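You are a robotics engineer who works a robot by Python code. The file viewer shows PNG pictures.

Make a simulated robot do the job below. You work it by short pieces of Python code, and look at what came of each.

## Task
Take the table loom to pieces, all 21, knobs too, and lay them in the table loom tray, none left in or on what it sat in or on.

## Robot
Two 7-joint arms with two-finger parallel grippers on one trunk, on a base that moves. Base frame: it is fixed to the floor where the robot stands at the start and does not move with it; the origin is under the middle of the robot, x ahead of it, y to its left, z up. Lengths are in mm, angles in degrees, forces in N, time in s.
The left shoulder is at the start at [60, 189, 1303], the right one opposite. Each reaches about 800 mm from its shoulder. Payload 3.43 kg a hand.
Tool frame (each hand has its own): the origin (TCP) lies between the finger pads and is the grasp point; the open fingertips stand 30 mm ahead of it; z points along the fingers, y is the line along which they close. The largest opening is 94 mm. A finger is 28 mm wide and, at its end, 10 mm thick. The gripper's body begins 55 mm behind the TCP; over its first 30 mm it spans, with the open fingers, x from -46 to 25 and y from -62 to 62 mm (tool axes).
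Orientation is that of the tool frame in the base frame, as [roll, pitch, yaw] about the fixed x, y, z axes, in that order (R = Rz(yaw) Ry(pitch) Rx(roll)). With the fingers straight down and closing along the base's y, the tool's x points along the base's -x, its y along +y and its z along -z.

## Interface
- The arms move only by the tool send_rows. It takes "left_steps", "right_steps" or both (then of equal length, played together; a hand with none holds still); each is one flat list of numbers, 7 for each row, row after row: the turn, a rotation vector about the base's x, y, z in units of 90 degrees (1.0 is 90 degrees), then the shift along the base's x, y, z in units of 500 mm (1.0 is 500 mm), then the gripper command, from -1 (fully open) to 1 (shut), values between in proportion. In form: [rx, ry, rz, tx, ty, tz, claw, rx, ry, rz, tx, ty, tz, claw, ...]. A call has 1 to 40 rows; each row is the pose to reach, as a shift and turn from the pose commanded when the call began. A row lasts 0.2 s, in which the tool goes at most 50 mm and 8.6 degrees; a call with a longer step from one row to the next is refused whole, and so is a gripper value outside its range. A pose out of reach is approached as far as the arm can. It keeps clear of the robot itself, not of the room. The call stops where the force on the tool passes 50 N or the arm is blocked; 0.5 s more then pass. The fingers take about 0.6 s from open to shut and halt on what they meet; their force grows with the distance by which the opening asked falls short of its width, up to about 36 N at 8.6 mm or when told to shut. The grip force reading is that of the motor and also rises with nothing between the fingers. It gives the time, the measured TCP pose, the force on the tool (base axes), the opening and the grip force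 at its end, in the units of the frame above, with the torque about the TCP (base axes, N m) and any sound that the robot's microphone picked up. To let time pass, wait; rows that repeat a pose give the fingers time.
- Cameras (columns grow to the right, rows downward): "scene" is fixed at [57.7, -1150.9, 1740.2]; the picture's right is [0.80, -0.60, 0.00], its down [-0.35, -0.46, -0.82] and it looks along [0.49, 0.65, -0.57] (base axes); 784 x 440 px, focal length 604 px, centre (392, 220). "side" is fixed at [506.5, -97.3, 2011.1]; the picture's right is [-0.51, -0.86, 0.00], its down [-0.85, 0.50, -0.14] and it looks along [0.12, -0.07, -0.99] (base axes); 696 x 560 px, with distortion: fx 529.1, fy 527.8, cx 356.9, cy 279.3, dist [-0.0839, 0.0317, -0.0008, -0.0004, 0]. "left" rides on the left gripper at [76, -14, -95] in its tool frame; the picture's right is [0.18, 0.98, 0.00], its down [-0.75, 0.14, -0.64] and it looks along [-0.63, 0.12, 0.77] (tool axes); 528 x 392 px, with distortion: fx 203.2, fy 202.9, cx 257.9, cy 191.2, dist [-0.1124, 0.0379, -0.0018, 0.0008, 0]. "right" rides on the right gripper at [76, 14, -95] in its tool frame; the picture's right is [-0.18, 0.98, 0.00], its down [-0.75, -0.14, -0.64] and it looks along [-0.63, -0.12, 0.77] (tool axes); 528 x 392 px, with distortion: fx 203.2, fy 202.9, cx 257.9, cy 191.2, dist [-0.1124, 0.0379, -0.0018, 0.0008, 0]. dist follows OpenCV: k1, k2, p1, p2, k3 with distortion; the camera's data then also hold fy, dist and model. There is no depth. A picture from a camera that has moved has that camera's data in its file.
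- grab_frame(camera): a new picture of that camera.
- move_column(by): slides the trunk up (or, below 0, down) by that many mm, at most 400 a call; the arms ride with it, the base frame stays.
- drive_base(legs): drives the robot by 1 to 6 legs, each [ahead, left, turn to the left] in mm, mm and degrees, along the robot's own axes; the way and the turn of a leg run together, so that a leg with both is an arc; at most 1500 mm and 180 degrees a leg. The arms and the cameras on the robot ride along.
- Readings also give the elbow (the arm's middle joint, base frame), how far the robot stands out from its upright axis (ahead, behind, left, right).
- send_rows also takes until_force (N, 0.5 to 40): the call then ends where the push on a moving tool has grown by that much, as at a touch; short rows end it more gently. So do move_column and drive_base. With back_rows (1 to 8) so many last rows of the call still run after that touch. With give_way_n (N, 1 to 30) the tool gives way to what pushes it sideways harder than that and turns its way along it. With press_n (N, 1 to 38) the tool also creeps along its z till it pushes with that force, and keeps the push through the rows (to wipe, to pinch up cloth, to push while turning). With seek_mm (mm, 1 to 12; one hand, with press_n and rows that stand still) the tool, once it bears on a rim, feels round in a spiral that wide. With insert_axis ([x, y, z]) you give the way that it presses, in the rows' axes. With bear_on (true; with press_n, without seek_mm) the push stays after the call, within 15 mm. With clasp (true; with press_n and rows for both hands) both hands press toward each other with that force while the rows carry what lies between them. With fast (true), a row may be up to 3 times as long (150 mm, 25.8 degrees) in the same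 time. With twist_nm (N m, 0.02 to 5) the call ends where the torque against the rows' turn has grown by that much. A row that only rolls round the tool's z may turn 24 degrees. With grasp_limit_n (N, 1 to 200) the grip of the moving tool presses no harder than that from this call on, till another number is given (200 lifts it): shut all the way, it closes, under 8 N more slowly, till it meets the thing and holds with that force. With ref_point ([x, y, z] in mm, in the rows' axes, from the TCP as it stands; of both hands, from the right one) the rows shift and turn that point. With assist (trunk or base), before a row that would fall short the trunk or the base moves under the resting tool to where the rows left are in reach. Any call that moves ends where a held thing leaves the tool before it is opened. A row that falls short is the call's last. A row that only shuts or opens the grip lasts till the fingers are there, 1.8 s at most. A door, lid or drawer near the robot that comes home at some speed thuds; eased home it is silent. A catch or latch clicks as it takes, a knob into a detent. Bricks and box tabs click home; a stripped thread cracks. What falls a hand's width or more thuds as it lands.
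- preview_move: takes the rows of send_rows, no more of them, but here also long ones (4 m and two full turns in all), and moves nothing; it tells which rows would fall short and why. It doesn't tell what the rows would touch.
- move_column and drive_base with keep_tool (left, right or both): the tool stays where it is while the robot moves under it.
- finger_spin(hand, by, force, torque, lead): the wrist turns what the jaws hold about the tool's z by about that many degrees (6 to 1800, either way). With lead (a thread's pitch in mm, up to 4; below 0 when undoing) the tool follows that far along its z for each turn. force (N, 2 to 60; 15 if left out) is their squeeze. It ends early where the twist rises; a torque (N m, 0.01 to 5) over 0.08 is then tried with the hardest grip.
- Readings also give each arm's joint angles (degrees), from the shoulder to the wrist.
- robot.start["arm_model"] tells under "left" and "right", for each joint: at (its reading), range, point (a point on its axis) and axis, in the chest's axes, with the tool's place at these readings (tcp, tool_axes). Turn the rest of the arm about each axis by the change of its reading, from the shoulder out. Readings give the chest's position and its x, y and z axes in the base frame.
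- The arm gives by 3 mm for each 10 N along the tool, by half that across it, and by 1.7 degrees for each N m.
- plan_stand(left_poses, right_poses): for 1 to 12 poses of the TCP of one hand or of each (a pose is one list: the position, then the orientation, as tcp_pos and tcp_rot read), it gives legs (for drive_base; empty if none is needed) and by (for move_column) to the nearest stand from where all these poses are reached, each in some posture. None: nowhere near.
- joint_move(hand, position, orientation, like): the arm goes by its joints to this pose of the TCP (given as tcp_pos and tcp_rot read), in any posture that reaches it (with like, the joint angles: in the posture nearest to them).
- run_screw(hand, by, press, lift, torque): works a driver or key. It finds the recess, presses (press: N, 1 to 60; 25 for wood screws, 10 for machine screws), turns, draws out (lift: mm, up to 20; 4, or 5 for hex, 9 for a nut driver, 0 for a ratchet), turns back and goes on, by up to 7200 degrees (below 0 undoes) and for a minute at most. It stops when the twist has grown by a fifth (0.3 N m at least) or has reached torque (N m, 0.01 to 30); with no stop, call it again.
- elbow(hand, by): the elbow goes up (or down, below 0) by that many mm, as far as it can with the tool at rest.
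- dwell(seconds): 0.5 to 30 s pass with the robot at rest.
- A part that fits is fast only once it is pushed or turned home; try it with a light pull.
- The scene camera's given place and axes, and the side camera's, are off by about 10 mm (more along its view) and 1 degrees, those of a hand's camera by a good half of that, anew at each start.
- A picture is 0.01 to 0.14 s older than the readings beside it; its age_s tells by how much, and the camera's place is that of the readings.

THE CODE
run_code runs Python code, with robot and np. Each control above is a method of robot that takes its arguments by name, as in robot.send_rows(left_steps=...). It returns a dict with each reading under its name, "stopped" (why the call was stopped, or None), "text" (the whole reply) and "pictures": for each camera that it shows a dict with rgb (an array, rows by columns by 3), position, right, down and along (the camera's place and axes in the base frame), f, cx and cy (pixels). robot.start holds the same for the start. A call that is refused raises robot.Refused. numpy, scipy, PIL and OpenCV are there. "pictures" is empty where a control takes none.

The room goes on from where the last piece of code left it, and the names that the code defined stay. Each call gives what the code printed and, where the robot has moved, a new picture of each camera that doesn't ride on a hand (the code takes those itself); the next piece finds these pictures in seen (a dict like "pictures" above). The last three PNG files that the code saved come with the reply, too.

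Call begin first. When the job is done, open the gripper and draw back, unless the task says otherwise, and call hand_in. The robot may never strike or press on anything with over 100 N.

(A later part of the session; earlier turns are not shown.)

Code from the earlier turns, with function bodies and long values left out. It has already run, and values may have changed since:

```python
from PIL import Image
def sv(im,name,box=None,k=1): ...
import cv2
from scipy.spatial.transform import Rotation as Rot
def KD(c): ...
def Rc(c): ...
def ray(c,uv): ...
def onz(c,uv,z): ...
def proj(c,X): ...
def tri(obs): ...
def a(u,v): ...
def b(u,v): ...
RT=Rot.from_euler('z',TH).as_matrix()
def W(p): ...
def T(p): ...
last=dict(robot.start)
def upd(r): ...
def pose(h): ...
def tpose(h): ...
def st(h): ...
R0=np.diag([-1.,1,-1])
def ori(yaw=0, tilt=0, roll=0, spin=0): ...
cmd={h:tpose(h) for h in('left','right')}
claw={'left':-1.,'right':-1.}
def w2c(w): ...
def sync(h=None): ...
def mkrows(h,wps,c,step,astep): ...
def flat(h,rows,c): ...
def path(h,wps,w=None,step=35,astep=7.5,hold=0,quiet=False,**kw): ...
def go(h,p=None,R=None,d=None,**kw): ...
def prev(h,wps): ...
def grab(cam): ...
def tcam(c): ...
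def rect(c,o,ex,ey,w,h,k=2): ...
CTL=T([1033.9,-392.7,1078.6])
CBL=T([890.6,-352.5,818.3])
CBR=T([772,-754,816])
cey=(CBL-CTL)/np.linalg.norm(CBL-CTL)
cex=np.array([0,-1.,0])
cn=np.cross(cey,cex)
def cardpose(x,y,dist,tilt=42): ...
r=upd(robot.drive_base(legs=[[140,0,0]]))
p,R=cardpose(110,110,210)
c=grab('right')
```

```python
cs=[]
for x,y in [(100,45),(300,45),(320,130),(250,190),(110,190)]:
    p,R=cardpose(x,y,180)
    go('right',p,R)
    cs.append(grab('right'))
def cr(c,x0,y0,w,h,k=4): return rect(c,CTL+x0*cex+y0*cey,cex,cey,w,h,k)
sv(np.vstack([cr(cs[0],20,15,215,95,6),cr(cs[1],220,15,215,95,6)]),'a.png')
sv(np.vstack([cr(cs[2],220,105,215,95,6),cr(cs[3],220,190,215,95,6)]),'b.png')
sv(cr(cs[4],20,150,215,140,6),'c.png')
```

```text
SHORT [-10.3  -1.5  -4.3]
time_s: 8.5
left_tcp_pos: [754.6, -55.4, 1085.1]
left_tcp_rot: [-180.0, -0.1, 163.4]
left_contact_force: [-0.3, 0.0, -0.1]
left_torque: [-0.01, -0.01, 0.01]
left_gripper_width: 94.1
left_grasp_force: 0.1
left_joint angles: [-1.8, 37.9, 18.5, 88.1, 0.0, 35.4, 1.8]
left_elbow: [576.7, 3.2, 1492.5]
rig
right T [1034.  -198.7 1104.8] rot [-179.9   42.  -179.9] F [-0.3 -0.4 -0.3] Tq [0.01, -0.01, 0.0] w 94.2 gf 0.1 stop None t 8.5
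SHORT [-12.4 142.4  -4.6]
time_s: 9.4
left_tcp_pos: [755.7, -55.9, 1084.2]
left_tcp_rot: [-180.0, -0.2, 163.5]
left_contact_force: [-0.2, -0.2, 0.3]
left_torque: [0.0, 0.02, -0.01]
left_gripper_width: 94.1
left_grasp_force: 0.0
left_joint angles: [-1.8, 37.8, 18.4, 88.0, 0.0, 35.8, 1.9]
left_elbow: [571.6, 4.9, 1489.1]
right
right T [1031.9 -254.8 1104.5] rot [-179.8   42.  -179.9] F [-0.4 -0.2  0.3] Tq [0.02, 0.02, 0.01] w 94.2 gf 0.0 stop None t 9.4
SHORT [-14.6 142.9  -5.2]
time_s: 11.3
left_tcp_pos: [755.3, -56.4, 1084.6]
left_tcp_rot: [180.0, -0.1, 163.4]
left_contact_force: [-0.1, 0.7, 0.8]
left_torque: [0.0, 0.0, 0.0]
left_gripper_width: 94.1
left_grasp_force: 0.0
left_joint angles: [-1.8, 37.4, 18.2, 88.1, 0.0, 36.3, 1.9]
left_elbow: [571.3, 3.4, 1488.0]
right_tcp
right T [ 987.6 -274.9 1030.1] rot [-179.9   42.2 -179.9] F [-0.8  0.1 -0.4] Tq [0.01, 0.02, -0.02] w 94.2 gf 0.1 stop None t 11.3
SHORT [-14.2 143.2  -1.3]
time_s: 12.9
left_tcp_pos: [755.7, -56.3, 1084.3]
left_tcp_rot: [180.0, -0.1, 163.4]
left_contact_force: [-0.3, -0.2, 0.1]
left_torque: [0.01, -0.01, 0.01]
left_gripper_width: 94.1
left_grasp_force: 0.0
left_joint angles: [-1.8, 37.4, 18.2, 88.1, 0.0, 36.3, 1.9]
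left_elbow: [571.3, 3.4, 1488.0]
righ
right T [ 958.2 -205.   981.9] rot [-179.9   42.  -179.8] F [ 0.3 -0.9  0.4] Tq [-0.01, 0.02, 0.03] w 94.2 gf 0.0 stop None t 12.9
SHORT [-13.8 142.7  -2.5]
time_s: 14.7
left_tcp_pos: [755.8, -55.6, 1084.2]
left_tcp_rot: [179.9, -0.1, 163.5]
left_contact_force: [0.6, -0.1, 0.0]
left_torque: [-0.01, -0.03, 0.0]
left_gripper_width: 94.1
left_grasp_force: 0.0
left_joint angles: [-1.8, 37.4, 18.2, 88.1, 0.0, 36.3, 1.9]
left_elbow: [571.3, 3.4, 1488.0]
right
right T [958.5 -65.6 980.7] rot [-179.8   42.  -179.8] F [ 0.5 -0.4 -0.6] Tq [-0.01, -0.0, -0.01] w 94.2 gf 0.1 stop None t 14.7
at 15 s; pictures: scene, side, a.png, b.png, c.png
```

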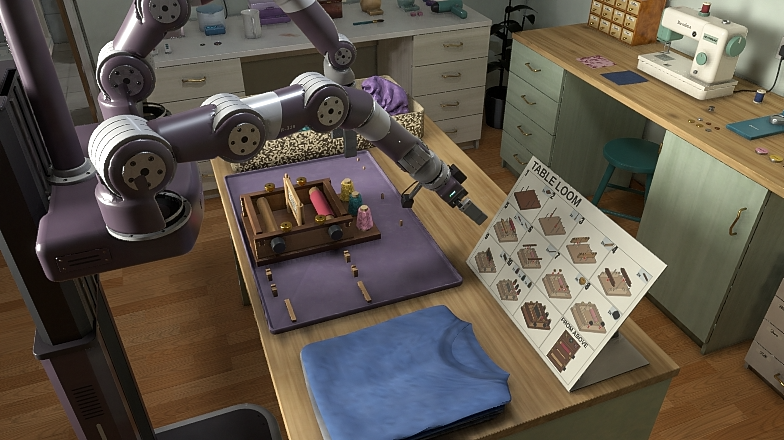

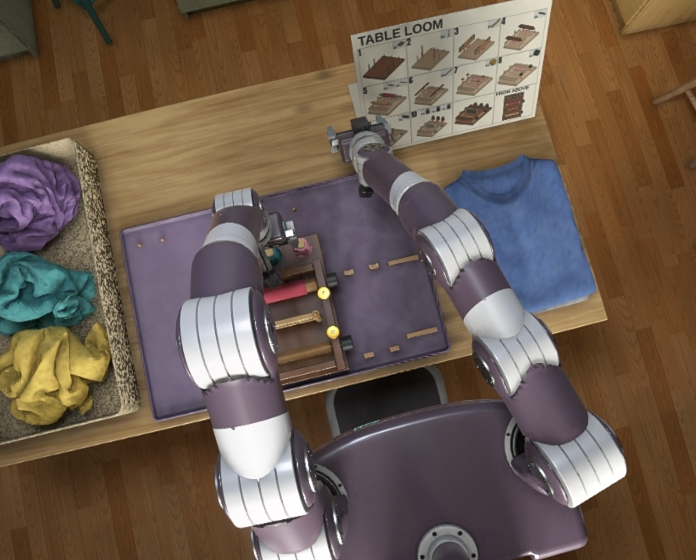

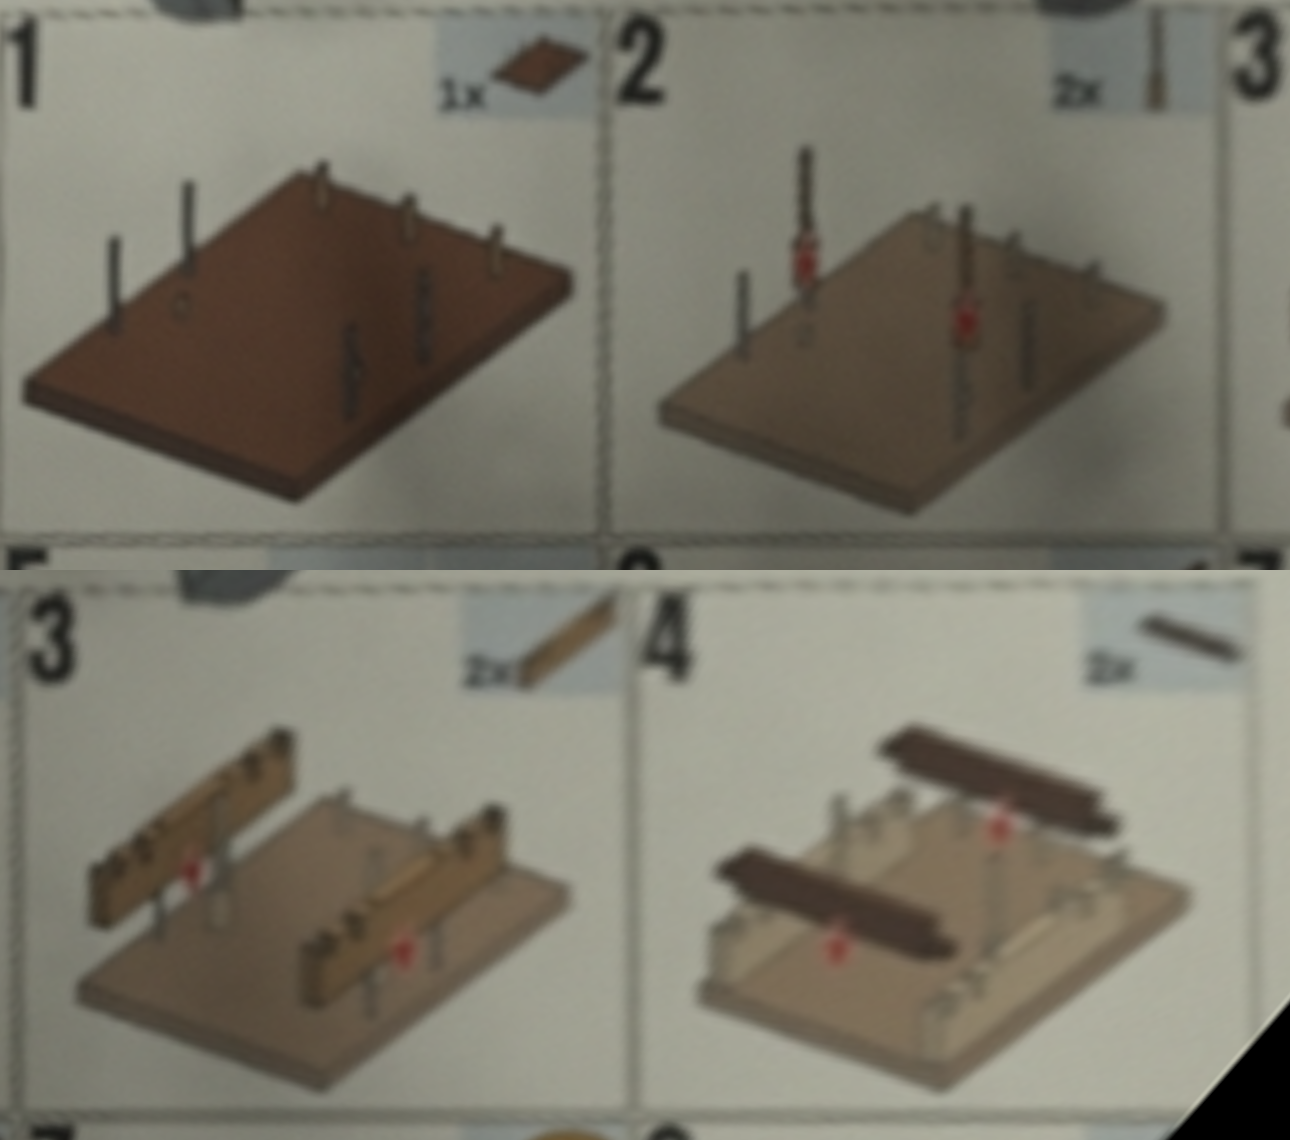

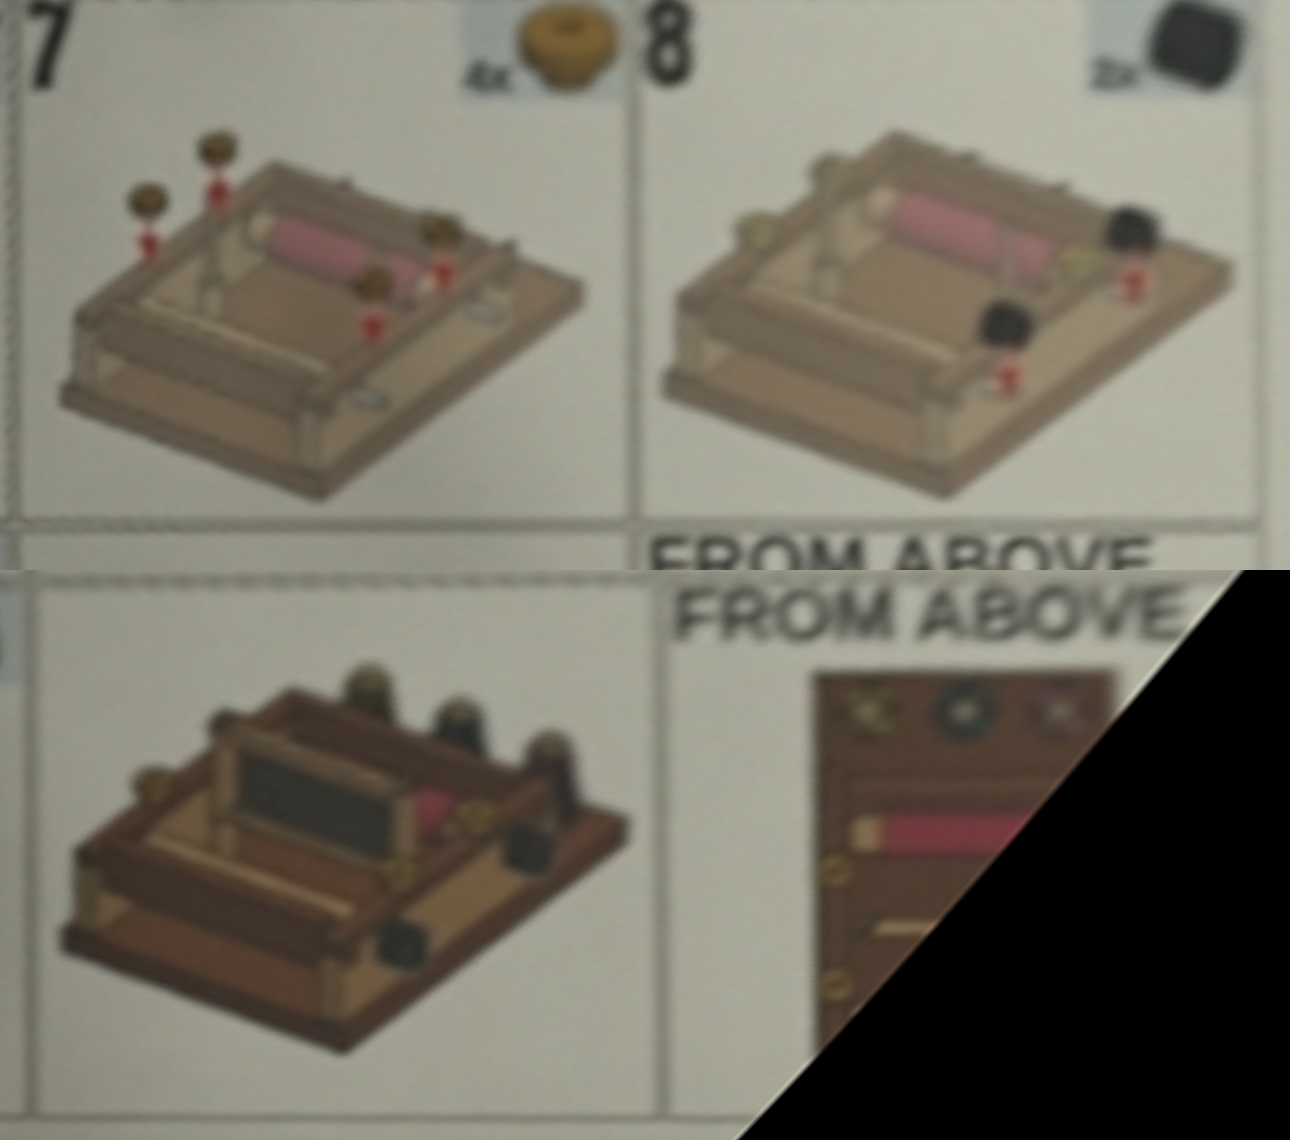

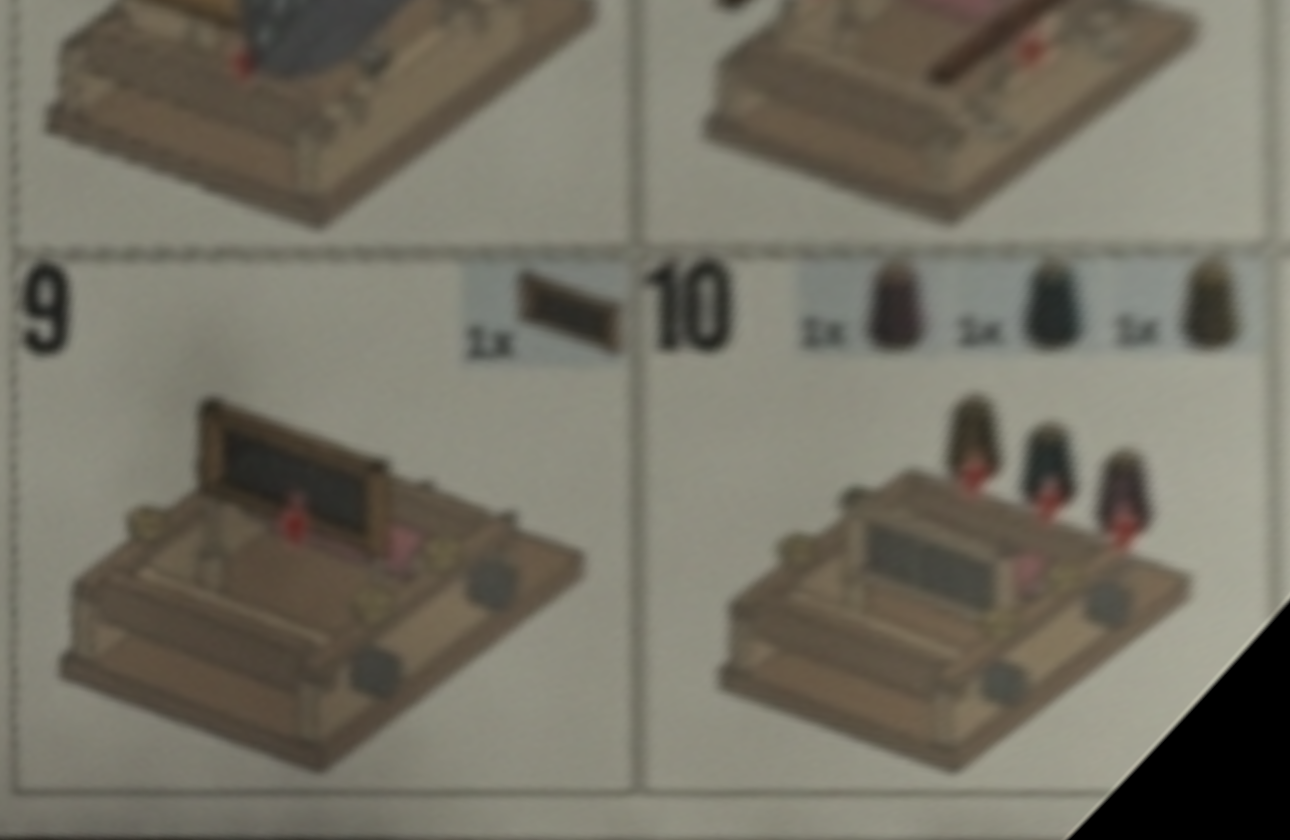

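```python
def path(h,wps,w=None,step=35,astep=7.5,hold=0,quiet=False,**kw):
    if w is not None: claw[h]=w2c(w)
    rows=mkrows(h,wps,claw[h],step,astep); rows+= [rows[-1]]*hold
    while rows:
        ch,rows=rows[:40],rows[40:]
        r=upd(robot.send_rows(**{h+'_steps':flat(h,ch,claw[h])},**kw))
        cmd[h]=ch[-1]
        extra=[l for l in r['text'].split('\n') if l.split(':')[0] not in STD]
        if extra: print('  >>',extra)
        if r['stopped'] or any(k in kw for k in('press_n','give_way_n')):
            sync(h); break
        if np.linalg.norm(tpose(h)[0]-cmd[h][0])>8:
            print('SHORT',tpose(h)[0]-cmd[h][0]); sync(h); raise RuntimeError('short')
    if not quiet: st(h)
    return r
STD=set(l.split(':')[0] for l in robot.start['text'].split('\n'))
print(STD)
print(last['text'])
sync()
path('right',[([850,-100,1080],ori(tilt=30)),([680,-200,1090],ori())])
go('left',[650,170,1090],ori())
r=upd(robot.drive_base(legs=[[-60,198,0]]));sync();print(r['stopped'],r['robot x, y, heading'],T([*r['robot x, y, heading'][:2],0]))
st('left');st('right')
```

```text
{'left_joint angles', 'right_tcp_pos', 'left_grasp_force', 'right_tcp_rot', 'right_joint angles', 'left_torque', 'left_tcp_pos', 'stands out', 'right_gripper_width', 'right_elbow', 'chest axes', 'right_torque', 'left_contact_force', 'right_grasp_force', 'left_gripper_width', 'trunk travel left (down, up)', 'right_contact_force', 'left_elbow', 'left_tcp_rot', 'robot x, y, heading', 'chest position', 'time_s'}
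time_s: 14.7
left_tcp_pos: [755.8, -55.6, 1084.2]
left_tcp_rot: [179.9, -0.1, 163.5]
left_contact_force: [0.6, -0.1, 0.0]
left_torque: [-0.01, -0.03, 0.0]
left_gripper_width: 94.1
left_grasp_force: 0.0
left_joint angles: [-1.8, 37.4, 18.2, 88.1, 0.0, 36.3, 1.9]
left_elbow: [571.3, 3.4, 1488.0]
right_tcp_pos: [900.4, -335.1, 980.7]
right_tcp_rot: [-179.8, 42.0, 163.7]
right_contact_force: [0.4, -0.5, -0.6]
right_torque: [-0.01, 0.0, -0.01]
right_gripper_width: 94.2
right_grasp_force: 0.1
right_joint angles: [-15.0, 89.3, -12.5, 59.6, 103.7, -10.3, -92.8]
right_elbow: [554.0, -287.8, 1305.7]
right joints allow a turn about the tool's z of: [270.0, -80.0]
trunk travel left (down, up): [-874.0, 116.0]
robot x, y, heading: [229.9, -82.7, -16.5]
stands out: [746.0, 239.0, 257.0, 268.0]
chest position: [231.3, -82.6, 1300.9]
chest axes: [[0.9586, -0.2848, -0.0027], [0.2848, 0.9586, -0.0006], [0.0027, -0.0002, 1.0]]
  >> ['right hand out of reach, approached as far as the arm can: row 8 (row 8: joint 5 at its end (1 is at the shoulder); short by 21.0 mm and 3.0 degrees)', "right joints allow a turn about the tool's z of: [320.0, -10.0]"]
SHORT [100.   59.5  -9.6]
Traceback (most recent call last):
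  File "code8", line 21, in <module>
    path('right',[([850,-100,1080],ori(tilt=30)),([680,-200,1090],ori())])
    ~~~~^^^^^^^^^^^^^^^^^^^^^^^^^^^^^^^^^^^^^^^^^^^^^^^^^^^^^^^^^^^^^^^^^^
  File "code8", line 14, in path
    print('SHORT',tpose(h)[0]-cmd[h][0]); sync(h); raise RuntimeError('short')
                                                   ^^^^^^^^^^^^^^^^^^^^^^^^^^^
RuntimeError: short
at 18 s; pictures: scene, side
```

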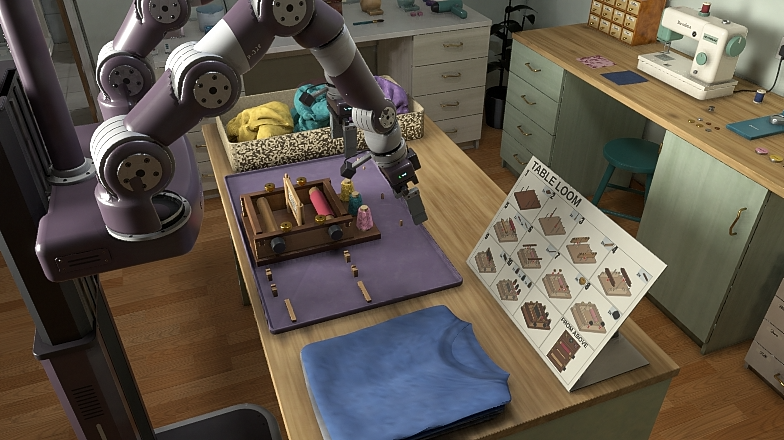

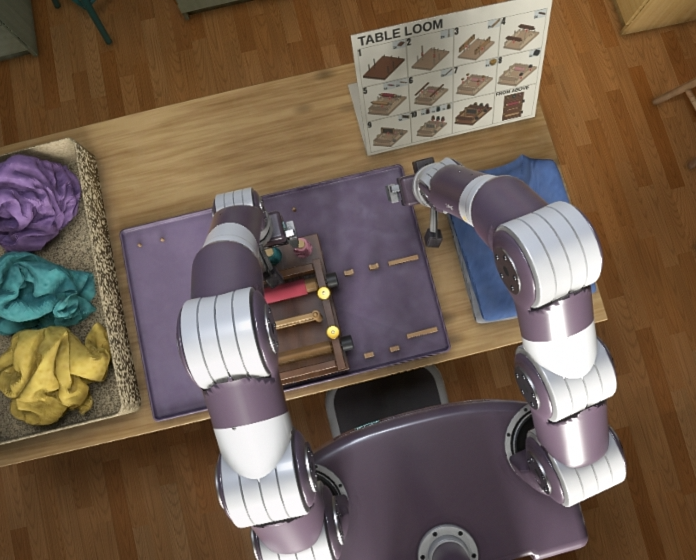

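```python
STD|={"right joints allow a turn about the tool's z of","left joints allow a turn about the tool's z of"}
def jmove(h,p,R,like=None):
    kw={} if like is None else {'like':like}
    r=upd(robot.joint_move(hand=h,position=[float(x) for x in W(p)],orientation=[float(x) for x in Rot.from_matrix(RT@R).as_euler('xyz',degrees=True)],**kw)); sync(h); st(h); print(r[h+'_joint angles'])
    return r
def drive(a,l,t=0):
    r=upd(robot.drive_base(legs=[[a,l,t]]));sync();print(r['stopped'],r['robot x, y, heading'],T([*r['robot x, y, heading'][:2],0]))
jmove('right',[680,-200,1120],ori(),like=[0,30,18,100,0,30,0])
go('left',[650,200,1120],ori())
drive(-60,198)
st('left');st('right')
```

```text
right T [ 679.7 -200.4 1119.9] rot [-180.     0.1 -180. ] F [-1.5 -0.5 -0.5] Tq [-0.0, -0.02, 0.02] w 94.2 gf 0.0 stop None t 21.0
[-0.5, 31.8, 3.0, 113.4, 0.0, 31.7, 0.5]
left T [ 647.8  197.8 1121.8] rot [-179.9   -0.2  179.9] F [ 0.4 -0.7  0.2] Tq [0.04, 0.01, -0.01] w 94.1 gf 0.2 stop None t 22.8
None [228.3, 120.5, -16.4] [184.7 180.4   0. ]
left T [ 587.   395.5 1122.4] rot [-179.8    0.  -179.8] F [-0.1 -0.7 -0.9] Tq [0.02, -0.02, -0.01] w 94.1 gf 0.0 stop None t 24.9
right T [ 622.    -1.3 1120.6] rot [-180.     0.1 -179.8] F [-0.8  1.  -0.3] Tq [-0.0, -0.02, 0.03] w 94.2 gf 0.0 stop None t 24.9
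at 25 s; pictures: scene, side
```

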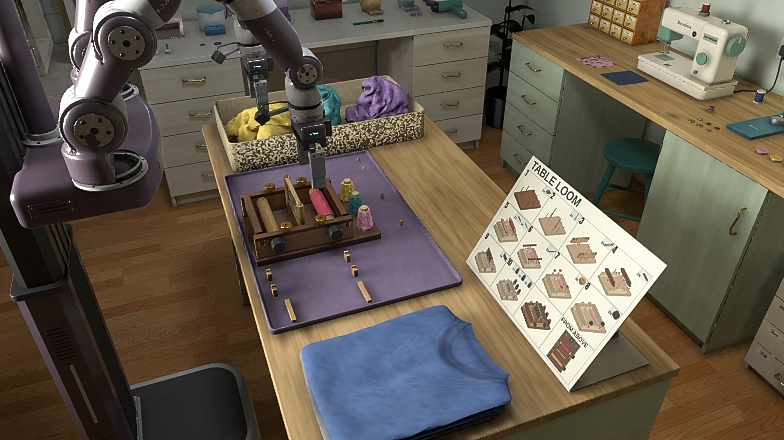

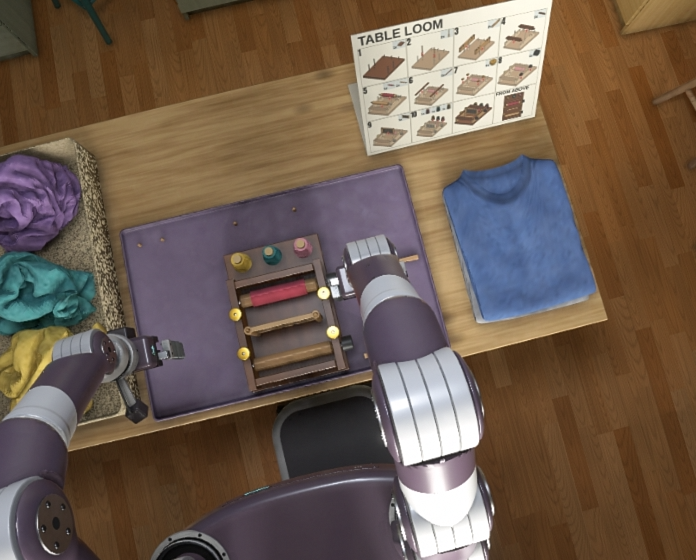

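```python
r=upd(robot.move_column(by=-90));sync()
go('left',[520,440,1080],ori())
V=[]
def snap(h):
    c=grab(h); c['tcp']=tpose(h); c['hand']=h; V.append(c); return c
for p,y in [([560,170,1030],0),([620,120,1030],70),([640,230,1030],-70),([690,170,1030],150)]:
    go('right',p,ori(yaw=y)); snap('right')
def mont(ims,n=2,k=1):
    ims=[np.asarray(i) for i in ims]
    while len(ims)%n: ims.append(np.zeros_like(ims[0]))
    return np.vstack([np.hstack(ims[i:i+n]) for i in range(0,len(ims),n)])
sv(mont([c['rgb'][:280] for c in V[:2]],1),'a.png',k=2.5)
sv(mont([c['rgb'][:280] for c in V[2:4]],1),'b.png',k=2.5)
```

```text
left T [ 518.2  439.3 1080.1] rot [-179.9    0.  -179.8] F [-0.2 -0.4  0.5] Tq [0.0, 0.02, -0.01] w 94.1 gf 0.0 stop None t 27.7
right T [ 560.3  170.3 1029.1] rot [-179.8   -0.1 -179.9] F [-0.2  0.3 -0.3] Tq [-0.01, -0.01, 0.02] w 94.2 gf 0.2 stop None t 29.5
right T [ 620.6  119.6 1029.3] rot [ 179.9    0.3 -109.7] F [ 0.2 -0.4 -0.2] Tq [0.02, 0.01, 0.01] w 94.2 gf 0.1 stop None t 31.9
right T [ 640.8  230.1 1029.3] rot [-179.6   -0.1  109.8] F [ 0.5  0.1 -0.3] Tq [0.02, 0.03, 0.01] w 94.2 gf 0.1 stop None t 36.0
  >> ['right hand out of reach, approached as far as the arm can: row 11 (row 11: joint 7 at its end (1 is at the shoulder); short by 1.0 mm and 3.0 degrees)']
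SHORT [-21.2  26.1  -0.6]
Traceback (most recent call last):
  File "code10", line 8, in <module>
    go('right',p,ori(yaw=y)); snap('right')
    ~~^^^^^^^^^^^^^^^^^^^^^^
  File "code4", line 46, in go
    return path(h,[(p,R)],**kw)
  File "code8", line 14, in path
    print('SHORT',tpose(h)[0]-cmd[h][0]); sync(h); raise RuntimeError('short')
                                                   ^^^^^^^^^^^^^^^^^^^^^^^^^^^
RuntimeError: short
at 39 s; pictures: scene, side
```

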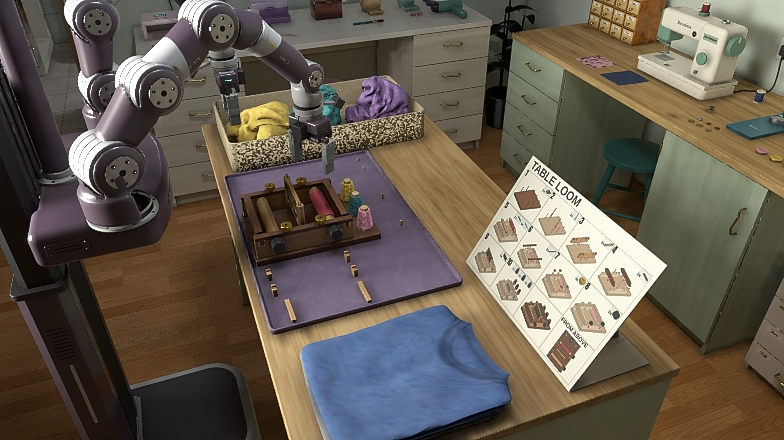

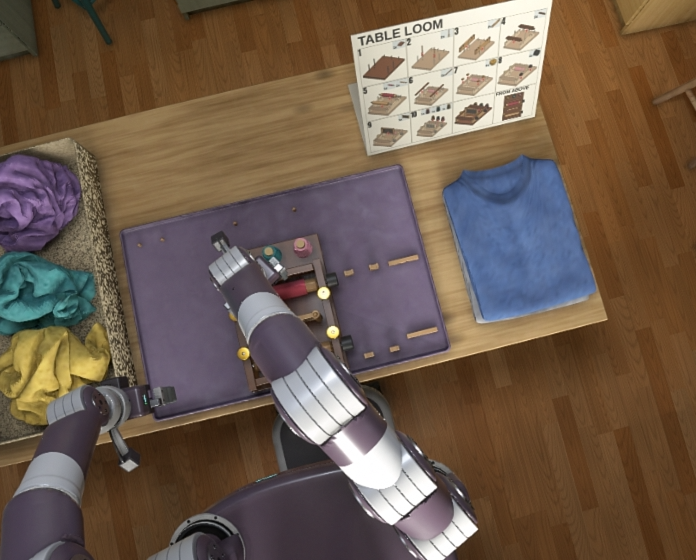

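```python
snap('right');st('right')
sv(mont([c['rgb'][:280] for c in V[:2]],1),'a.png',k=2.5)
sv(mont([c['rgb'][:280] for c in V[2:4]],1),'b.png',k=2.5)
```

```text
right T [ 668.8  196.1 1029.4] rot [-179.5    0.    32. ] F [-0.2 -0.3 -0.2] Tq [0.0, -0.01, 0.05] w 94.2 gf 0.1 stop None t 38.6
Traceback (most recent call last):
  File "code11", line 3, in <module>
    sv(mont([c['rgb'][:280] for c in V[:2]],1),'a.png',k=2.5)
       ^^^^
NameError: name 'mont' is not defined
at 39 s; pictures: none, as the robot has not moved
```

```python
def mont(ims,n=2):
    ims=[np.asarray(i) for i in ims]
    while len(ims)%n: ims.append(np.zeros_like(ims[0]))
    return np.vstack([np.hstack(ims[i:i+n]) for i in range(0,len(ims),n)])
sv(mont([c['rgb'][:280] for c in V[:2]],1),'a.png',k=2)
sv(mont([c['rgb'][:280] for c in V[2:4]],1),'b.png',k=2)
```

```text
at 39 s; pictures: a.png, b.png
```

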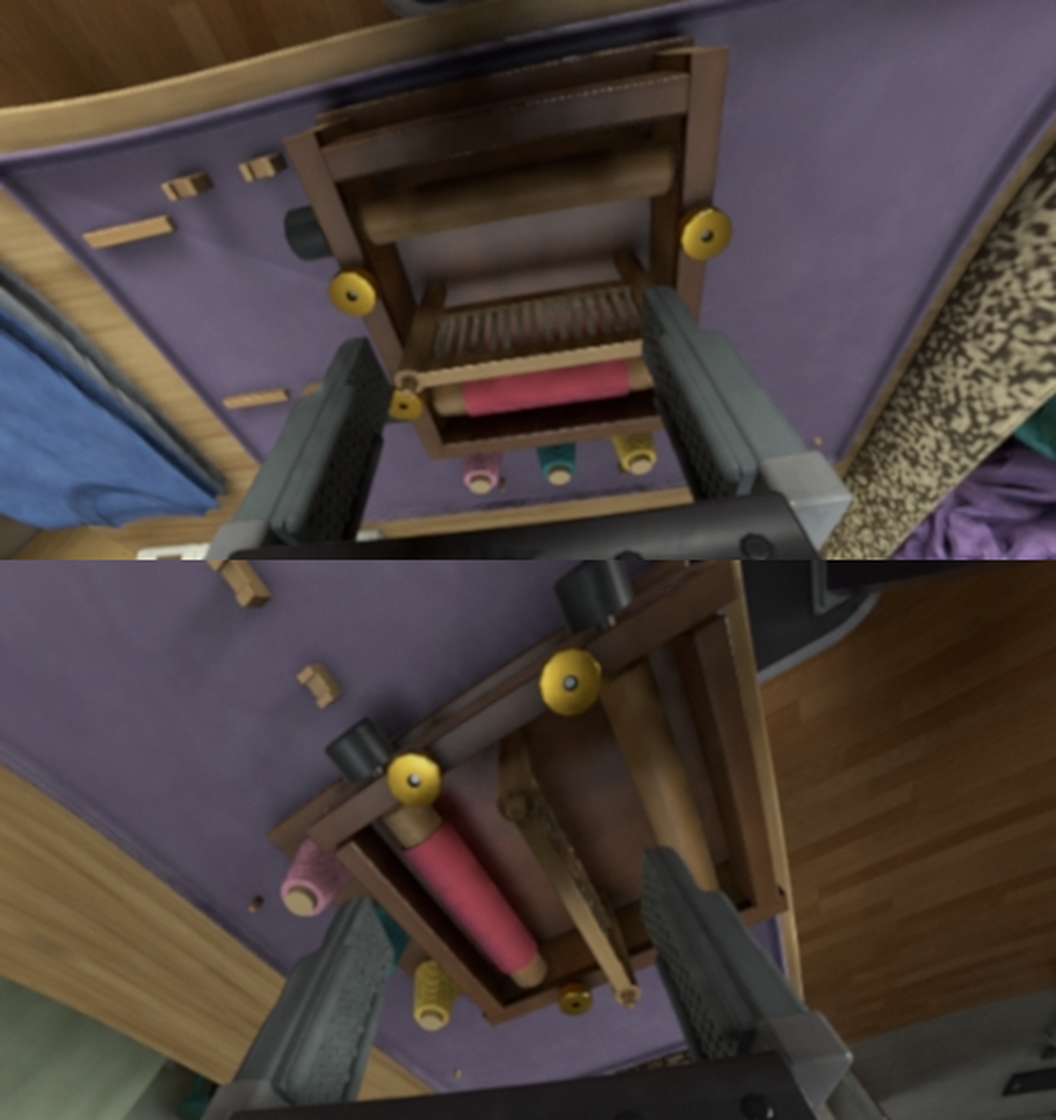

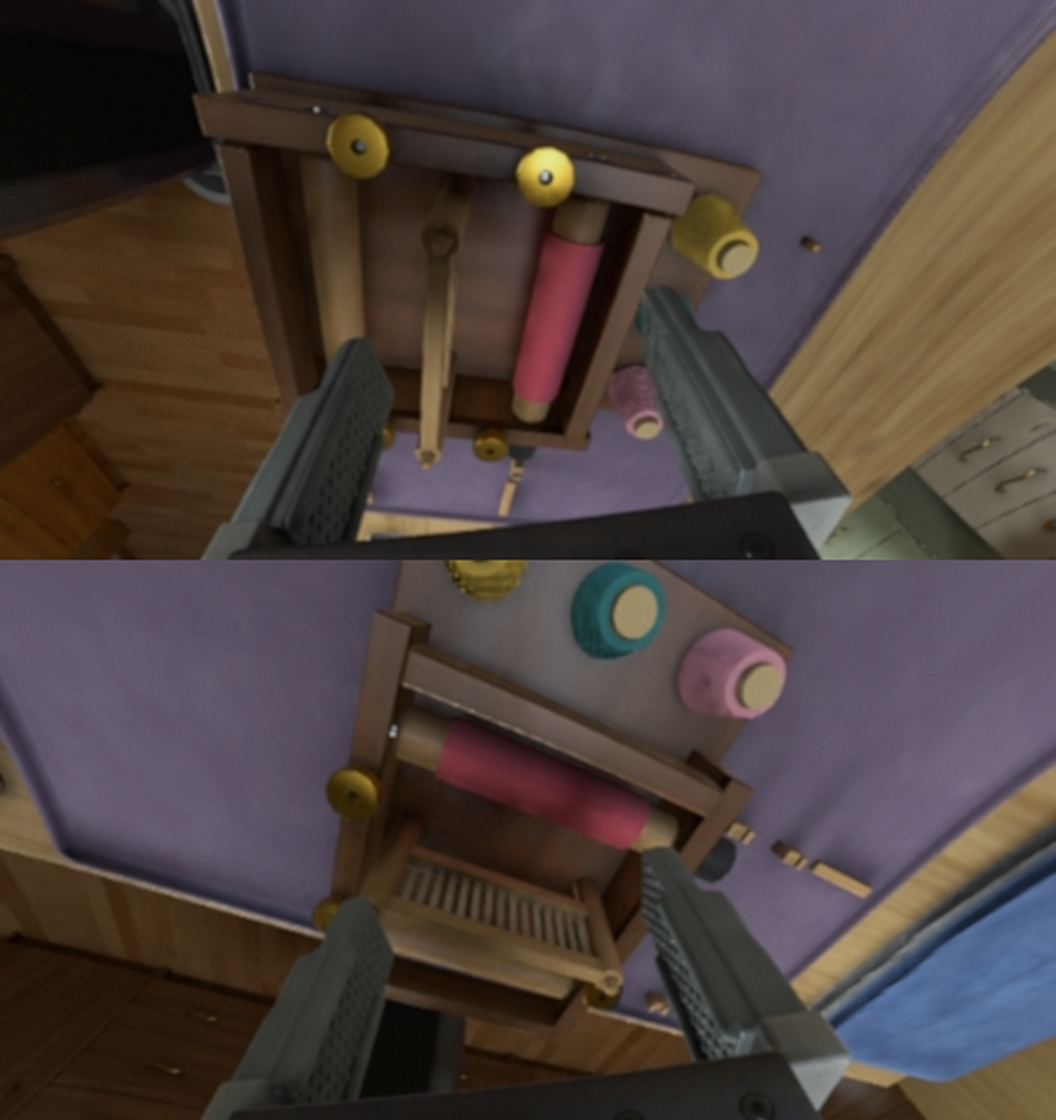

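```python
from scipy.optimize import least_squares
def px(x,y,k=2,oy=0): return ((x+.5)/k-.5,(y-oy+.5)/k-.5)
OBS=[]
def addobs(i,oy,k=2,**d):
    for n,(x,y) in d.items(): OBS.append((i,n,px(x,y,k,oy)))
addobs(0,0,nutLN=(707,235),nutRN=(352,294),nutRF=(404,405),pink=(481,484),teal=(560,475),yel=(640,462),hedR=(407,380),capLN=(727,47),capRN=(285,138))
addobs(1,560,nutRN=(571,683),nutRF=(414,780),nutLF=(575,1001),pink=(299,901),yel=(431,1018),hedL=(628,995),baseFR=(269,836),capRF=(306,833),capLN=(787,908),capLF=(495,1023))
addobs(2,0,nutLN=(359,146),nutLF=(545,177),nutRF=(490,448),yel=(736,259),pink=(647,428),hedL=(440,241),hedR=(428,456),capLN=(194,95),capLF=(695,183),capRF=(586,449))
addobs(3,560,nutLF=(352,795),teal=(635,612),pink=(759,686),hedR=(609,981),capLF=(376,610),capRF=(751,789),baseFR=(793,653))
CAL={'left':np.zeros(6),'right':np.zeros(6)}
def fix(c,x=None):
    if 'hand' not in c: return c
    if x is None: x=CAL[c['hand']]
    p,R=c['tcp']; d=dict(c)
    d['position']=c['position']+R@x[:3]
    Rn=R@Rot.from_rotvec(np.radians(x[3:])).as_matrix()@R.T@Rc(c)
    d['right'],d['down'],d['along']=Rn.T
    return d
def BA():
    global PT
    names=sorted({n for i,n,uv in OBS if sum(1 for o in OBS if o[1]==n)>1})
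    X0=np.array([tri([(V[i],uv) for i,m,uv in OBS if m==n])[0] for n in names])
    ob=[o for o in OBS if o[1] in names]
    def f(x):
        cal={'left':x[:6],'right':x[6:12]};X=x[12:].reshape(-1,3)
        cc={i:fix(V[i],cal[V[i]['hand']]) for i in {o[0] for o in ob}}
        return np.concatenate([(proj(cc[i],X[names.index(n)])[0]-uv)/0.6 for i,n,uv in ob]+[x[:12]/np.array([5,5,5,.6,.6,.6]*2)])
    s=least_squares(f,np.r_[np.zeros(12),X0.ravel()],loss='soft_l1')
    CAL['left'],CAL['right']=s.x[:6],s.x[6:12]
    PT=dict(zip(names,s.x[12:].reshape(-1,3)))
    res=s.fun[:-12].reshape(-1,2)*.6
    print('rms',np.sqrt((res**2).mean()),'cal',np.round(s.x[:12],2).tolist())
    print('sd',np.round(np.sqrt(np.diag(np.linalg.inv(s.jac.T@s.jac)))[:15],2).tolist())
    for o,e in zip(ob,res):
        if np.linalg.norm(e)>1.3: print(' big',o[:2],e)
    for n in names: print(n,PT[n])
BA()
path('right',[([640,100,1040],ori(yaw=-70)),([520,-100,1060],ori())])
for p,y in [([570,200,1030],0),([620,250,1030],-70),([640,140,1030],70),([680,190,1030],150)]:
    go('left',p,ori(yaw=y)); snap('left')
sv(mont([c['rgb'][:280] for c in V[4:6]],1),'a.png',k=2)
sv(mont([c['rgb'][:280] for c in V[6:8]],1),'b.png',k=2)
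```

```text
rms 0.3488670584203935 cal [0.0, 0.0, 0.0, 0.0, 0.0, 0.0, 4.85, -0.13, -0.59, -0.88, -0.56, -0.98]
sd [5.0, 5.0, 5.0, 0.6, 0.6, 0.6, 1.64, 1.48, 5.05, 0.19, 0.2, 0.53, 2.38, 2.05, 6.18]
baseFR [794.4  72.  854.5]
capLF [725.9 279.4 908.6]
capLN [488.9 277.  910.7]
capRF [727.7  77.9 911.3]
hedL [607.6 246.1 958.8]
hedR [607.8 105.5 956.4]
nutLF [648.9 271.  925.9]
nutLN [565.8 270.4 925.3]
nutRF [650.   83.6 927.1]
nutRN [566.3  83.2 928.3]
pink [767.8 108.6 911.2]
teal [767.5 177.4 910.8]
yel [765.9 246.8 910.1]
right T [ 520.8 -101.  1060.8] rot [-179.9   -0.1 -179.7] F [ 0.5 -1.1  1.1] Tq [-0.03, 0.03, -0.01] w 94.2 gf 0.0 stop None t 43.3
left T [ 572.5  200.6 1028.6] rot [-179.9    0.  -179.8] F [-0.   0.1  0.1] Tq [0.04, 0.02, -0.06] w 94.1 gf 0.1 stop None t 46.0
left T [ 619.8  250.2 1028.6] rot [179.9  -0.3 109.8] F [-0.5  0.5 -0.7] Tq [-0.04, -0.02, 0.0] w 94.1 gf 0.0 stop None t 48.5
left T [ 641.   140.2 1030.5] rot [ 179.9    0.2 -109.7] F [-0.3 -0.2 -0.1] Tq [-0.0, 0.04, 0.0] w 94.1 gf 0.1 stop None t 52.7
left T [ 680.3  190.4 1028.8] rot [179.9   0.2 -29.8] F [ 0.5 -1.5  0.3] Tq [-0.04, 0.01, 0.0] w 94.1 gf 0.1 stop None t 55.2
at 55 s; pictures: scene, side, a.png, b.png
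```

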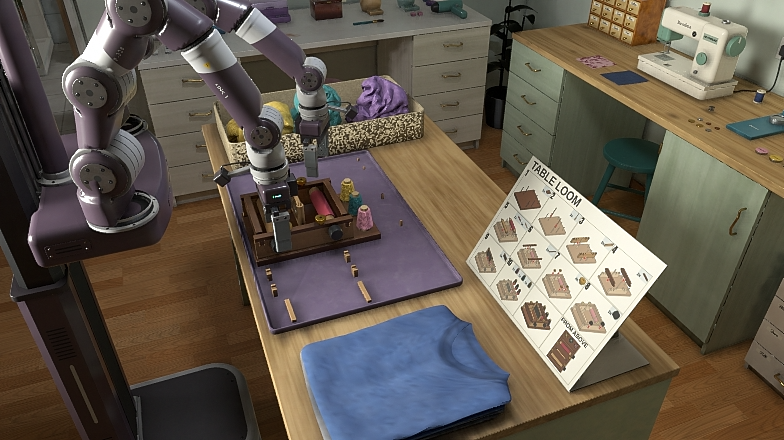

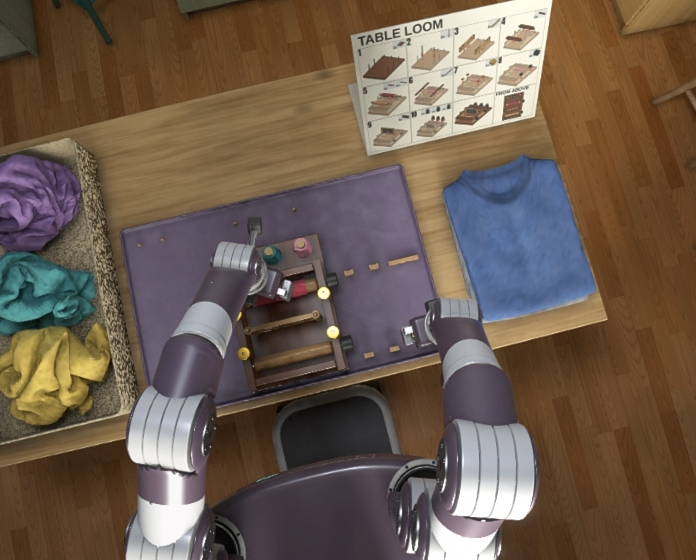

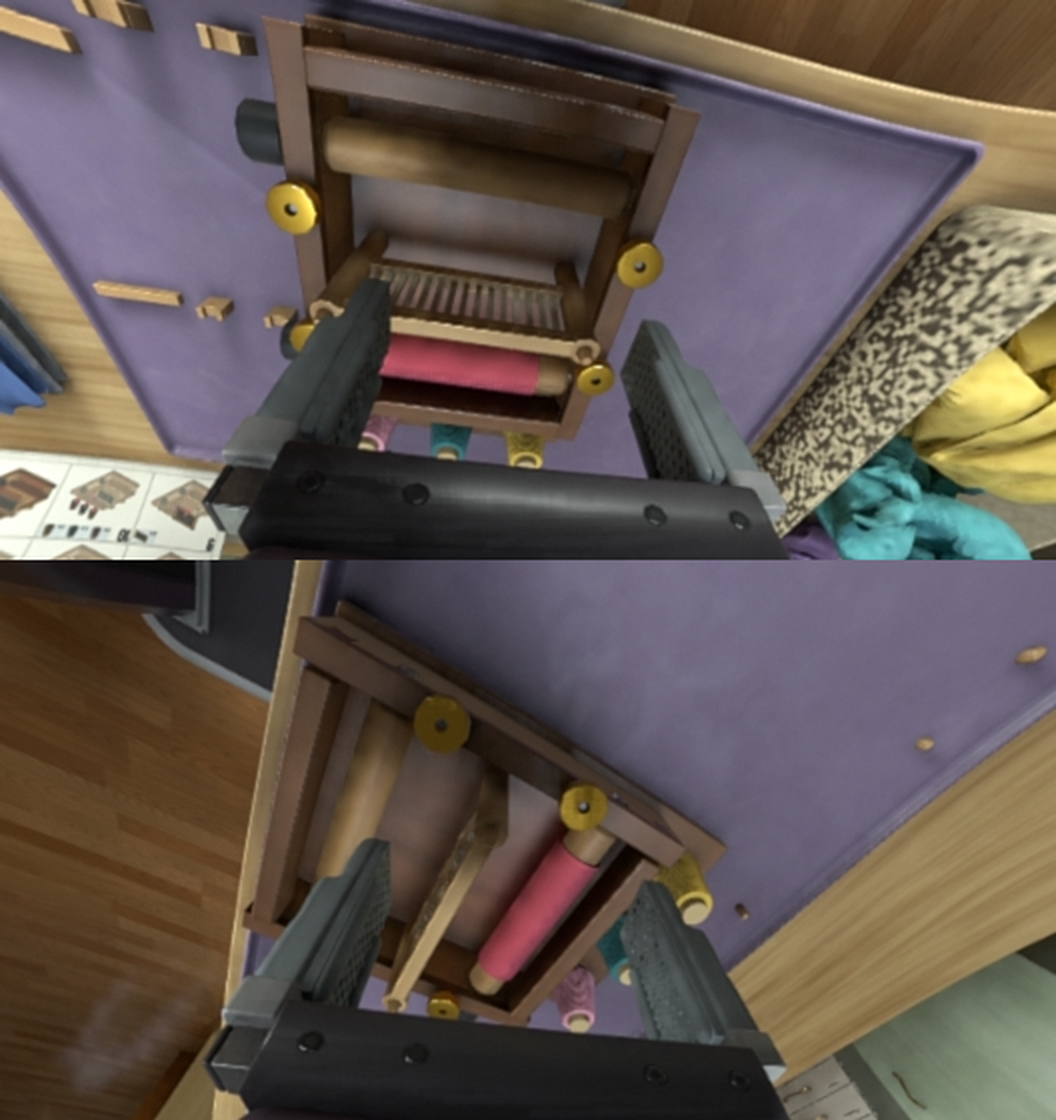

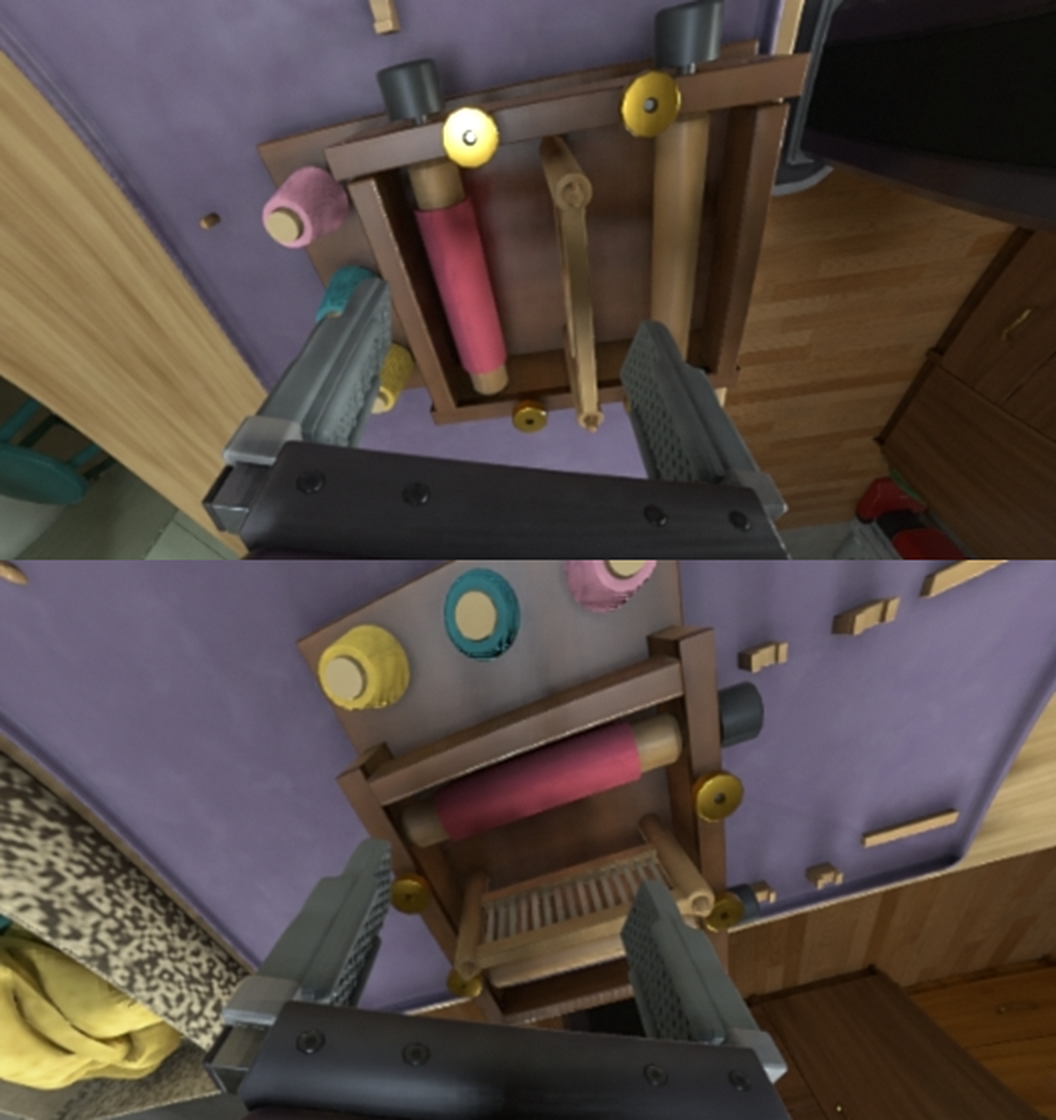

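```python
addobs(4,0,nutRN=(291,208),nutLN=(640,265),nutLF=(595,381),hedL=(586,351),capRN=(264,17),capLN=(701,114),capLF=(574,440),baseNR=(306,16),baseNL=(676,95))
addobs(5,560,nutLN=(441,725),nutLF=(584,807),nutRF=(443,1007),yel=(695,911),pink=(579,1025),hedR=(394,1003),capLN=(301,617),capLF=(686,851),baseFL=(726,849),baseNL=(340,600),peg2=(927,746),peg1=(1038,654),peg3=(744,916))
addobs(6,0,nutRN=(651,105),nutRF=(470,138),nutLF=(529,419),pink=(284,227),hedR=(573,190),hedL=(591,421),capRF=(326,149),capRN=(811,53),baseFR=(258,146),baseNR=(758,41),capLF=(436,423),peg4=(205,223))
addobs(7,560,nutRF=(719,798),nutLF=(408,895),nutRN=(724,913),yel=(344,677),teal=(475,615),hedR=(700,903),capRF=(712,628),capLF=(338,778),baseFL=(298,641))
addobs(2,0,baseFL=(761,172),peg3=(816,246),baseNL=(251,74))
addobs(1,560,peg4=(252,907))
addobs(0,0,baseNL=(693,39))
BA()
path('left',[([620,250,1040],ori(yaw=60)),([620,410,1040],ori())])
F={}
for h in('left','right'):
    F[h,94]=snap(h); go(h,w=0,hold=4); F[h,0]=snap(h)
def mark(c,pts,box=None,k=4,col=(0,255,0)):
    im=Image.fromarray(np.asarray(c['rgb']).astype(np.uint8))
    if box is None: box=(0,0,im.width,im.height)
    im=im.crop(box); im=np.array(im.resize((int(im.width*k),int(im.height*k)),Image.LANCZOS))
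    if len(pts):
      for u,v in proj(fix(c),pts):
        if abs(u)<5000 and abs(v)<5000: cv2.circle(im,(int(round((u-box[0]+.5)*k-.5)),int(round((v-box[1]+.5)*k-.5))),2,col,-1)
    return im
ims=[]
for h in('left','right'):
  for w in(94,0):
    c=F[h,w];p,R=c['tcp']
    ims.append(mark(c,[p+R@np.array([x,y,30]) for x in(-6,0,6) for y in(-w/2,w/2)],(150,125,370,200),5))
sv(mont(ims,1),'a.png')
```

```text
rms 0.6930516662132433 cal [12.93, 1.98, -11.09, -0.14, -0.11, 1.49, 9.59, 3.66, 3.37, -1.09, -0.59, 0.46]
sd [1.23, 1.08, 6.21, 0.16, 0.23, 0.32, 1.02, 1.14, 6.19, 0.2, 0.19, 0.31, 1.27, 1.24, 6.67]
 big (0, 'capLN') [ 2.  -0.1]
 big (1, 'nutRN') [-2.9 -0.2]
 big (1, 'nutRF') [-1.4 -0. ]
 big (1, 'baseFR') [-2.3  0.2]
 big (1, 'capRF') [-1.5 -0.7]
 big (1, 'capLF') [-2.1  0.1]
 big (2, 'nutLF') [ 1.6 -0. ]
 big (2, 'capLF') [1.2 1. ]
 big (4, 'nutLF') [-0.  -1.5]
 big (4, 'capLF') [-0.8 -1.3]
 big (5, 'baseNL') [-0.   1.8]
 big (7, 'nutRN') [-0.   1.7]
baseFL [804.7 286.  832.6]
baseFR [798.6  63.3 840.2]
baseNL [482.8 291.5 837.9]
baseNR [479.9  68.7 836.3]
capLF [732.9 280.8 897.2]
capLN [487.1 285.6 899.6]
capRF [729.3  70.8 898.1]
capRN [483.1  74.4 897.3]
hedL [608.  250.2 948.5]
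hedR [606.1 104.4 946. ]
nutLF [652.8 274.8 913.8]
nutLN [566.  276.4 915. ]
nutRF [649.4  79.8 913.8]
nutRN [563.2  81.2 914.4]
peg3 [875.9 245.1 830.7]
peg4 [886.8 104.1 818.1]
pink [771.4 103.  899.3]
teal [773.3 174.2 899.7]
yel [774.5 246.9 896.5]
left T [ 619.9  410.6 1040.9] rot [-179.9   -0.2  179.9] F [-0.3 -1.   0.1] Tq [-0.02, -0.01, 0.0] w 94.1 gf 0.0 stop None t 60.3
  >> ['left_mean force: [0.1, 0.02, 0.12]', 'right_mean force: [0.15, 0.01, 0.05]']
left T [ 619.8  410.1 1040.7] rot [179.9  -0.4 179.9] F [-0.9 -0.5  0. ] Tq [-0.01, 0.01, 0.0] w 0.0 gf 26.3 stop None t 62.1
  >> ['left_mean force: [0.19, 0.01, -0.09]', 'right_mean force: [0.0, 0.09, -0.13]']
right T [ 519.2 -101.6 1061. ] rot [-179.8    0.  -179.8] F [-0.9  0.7 -0.9] Tq [-0.02, -0.02, 0.01] w 0.0 gf 27.0 stop None t 64.1
at 64 s; pictures: scene, side, a.png
```

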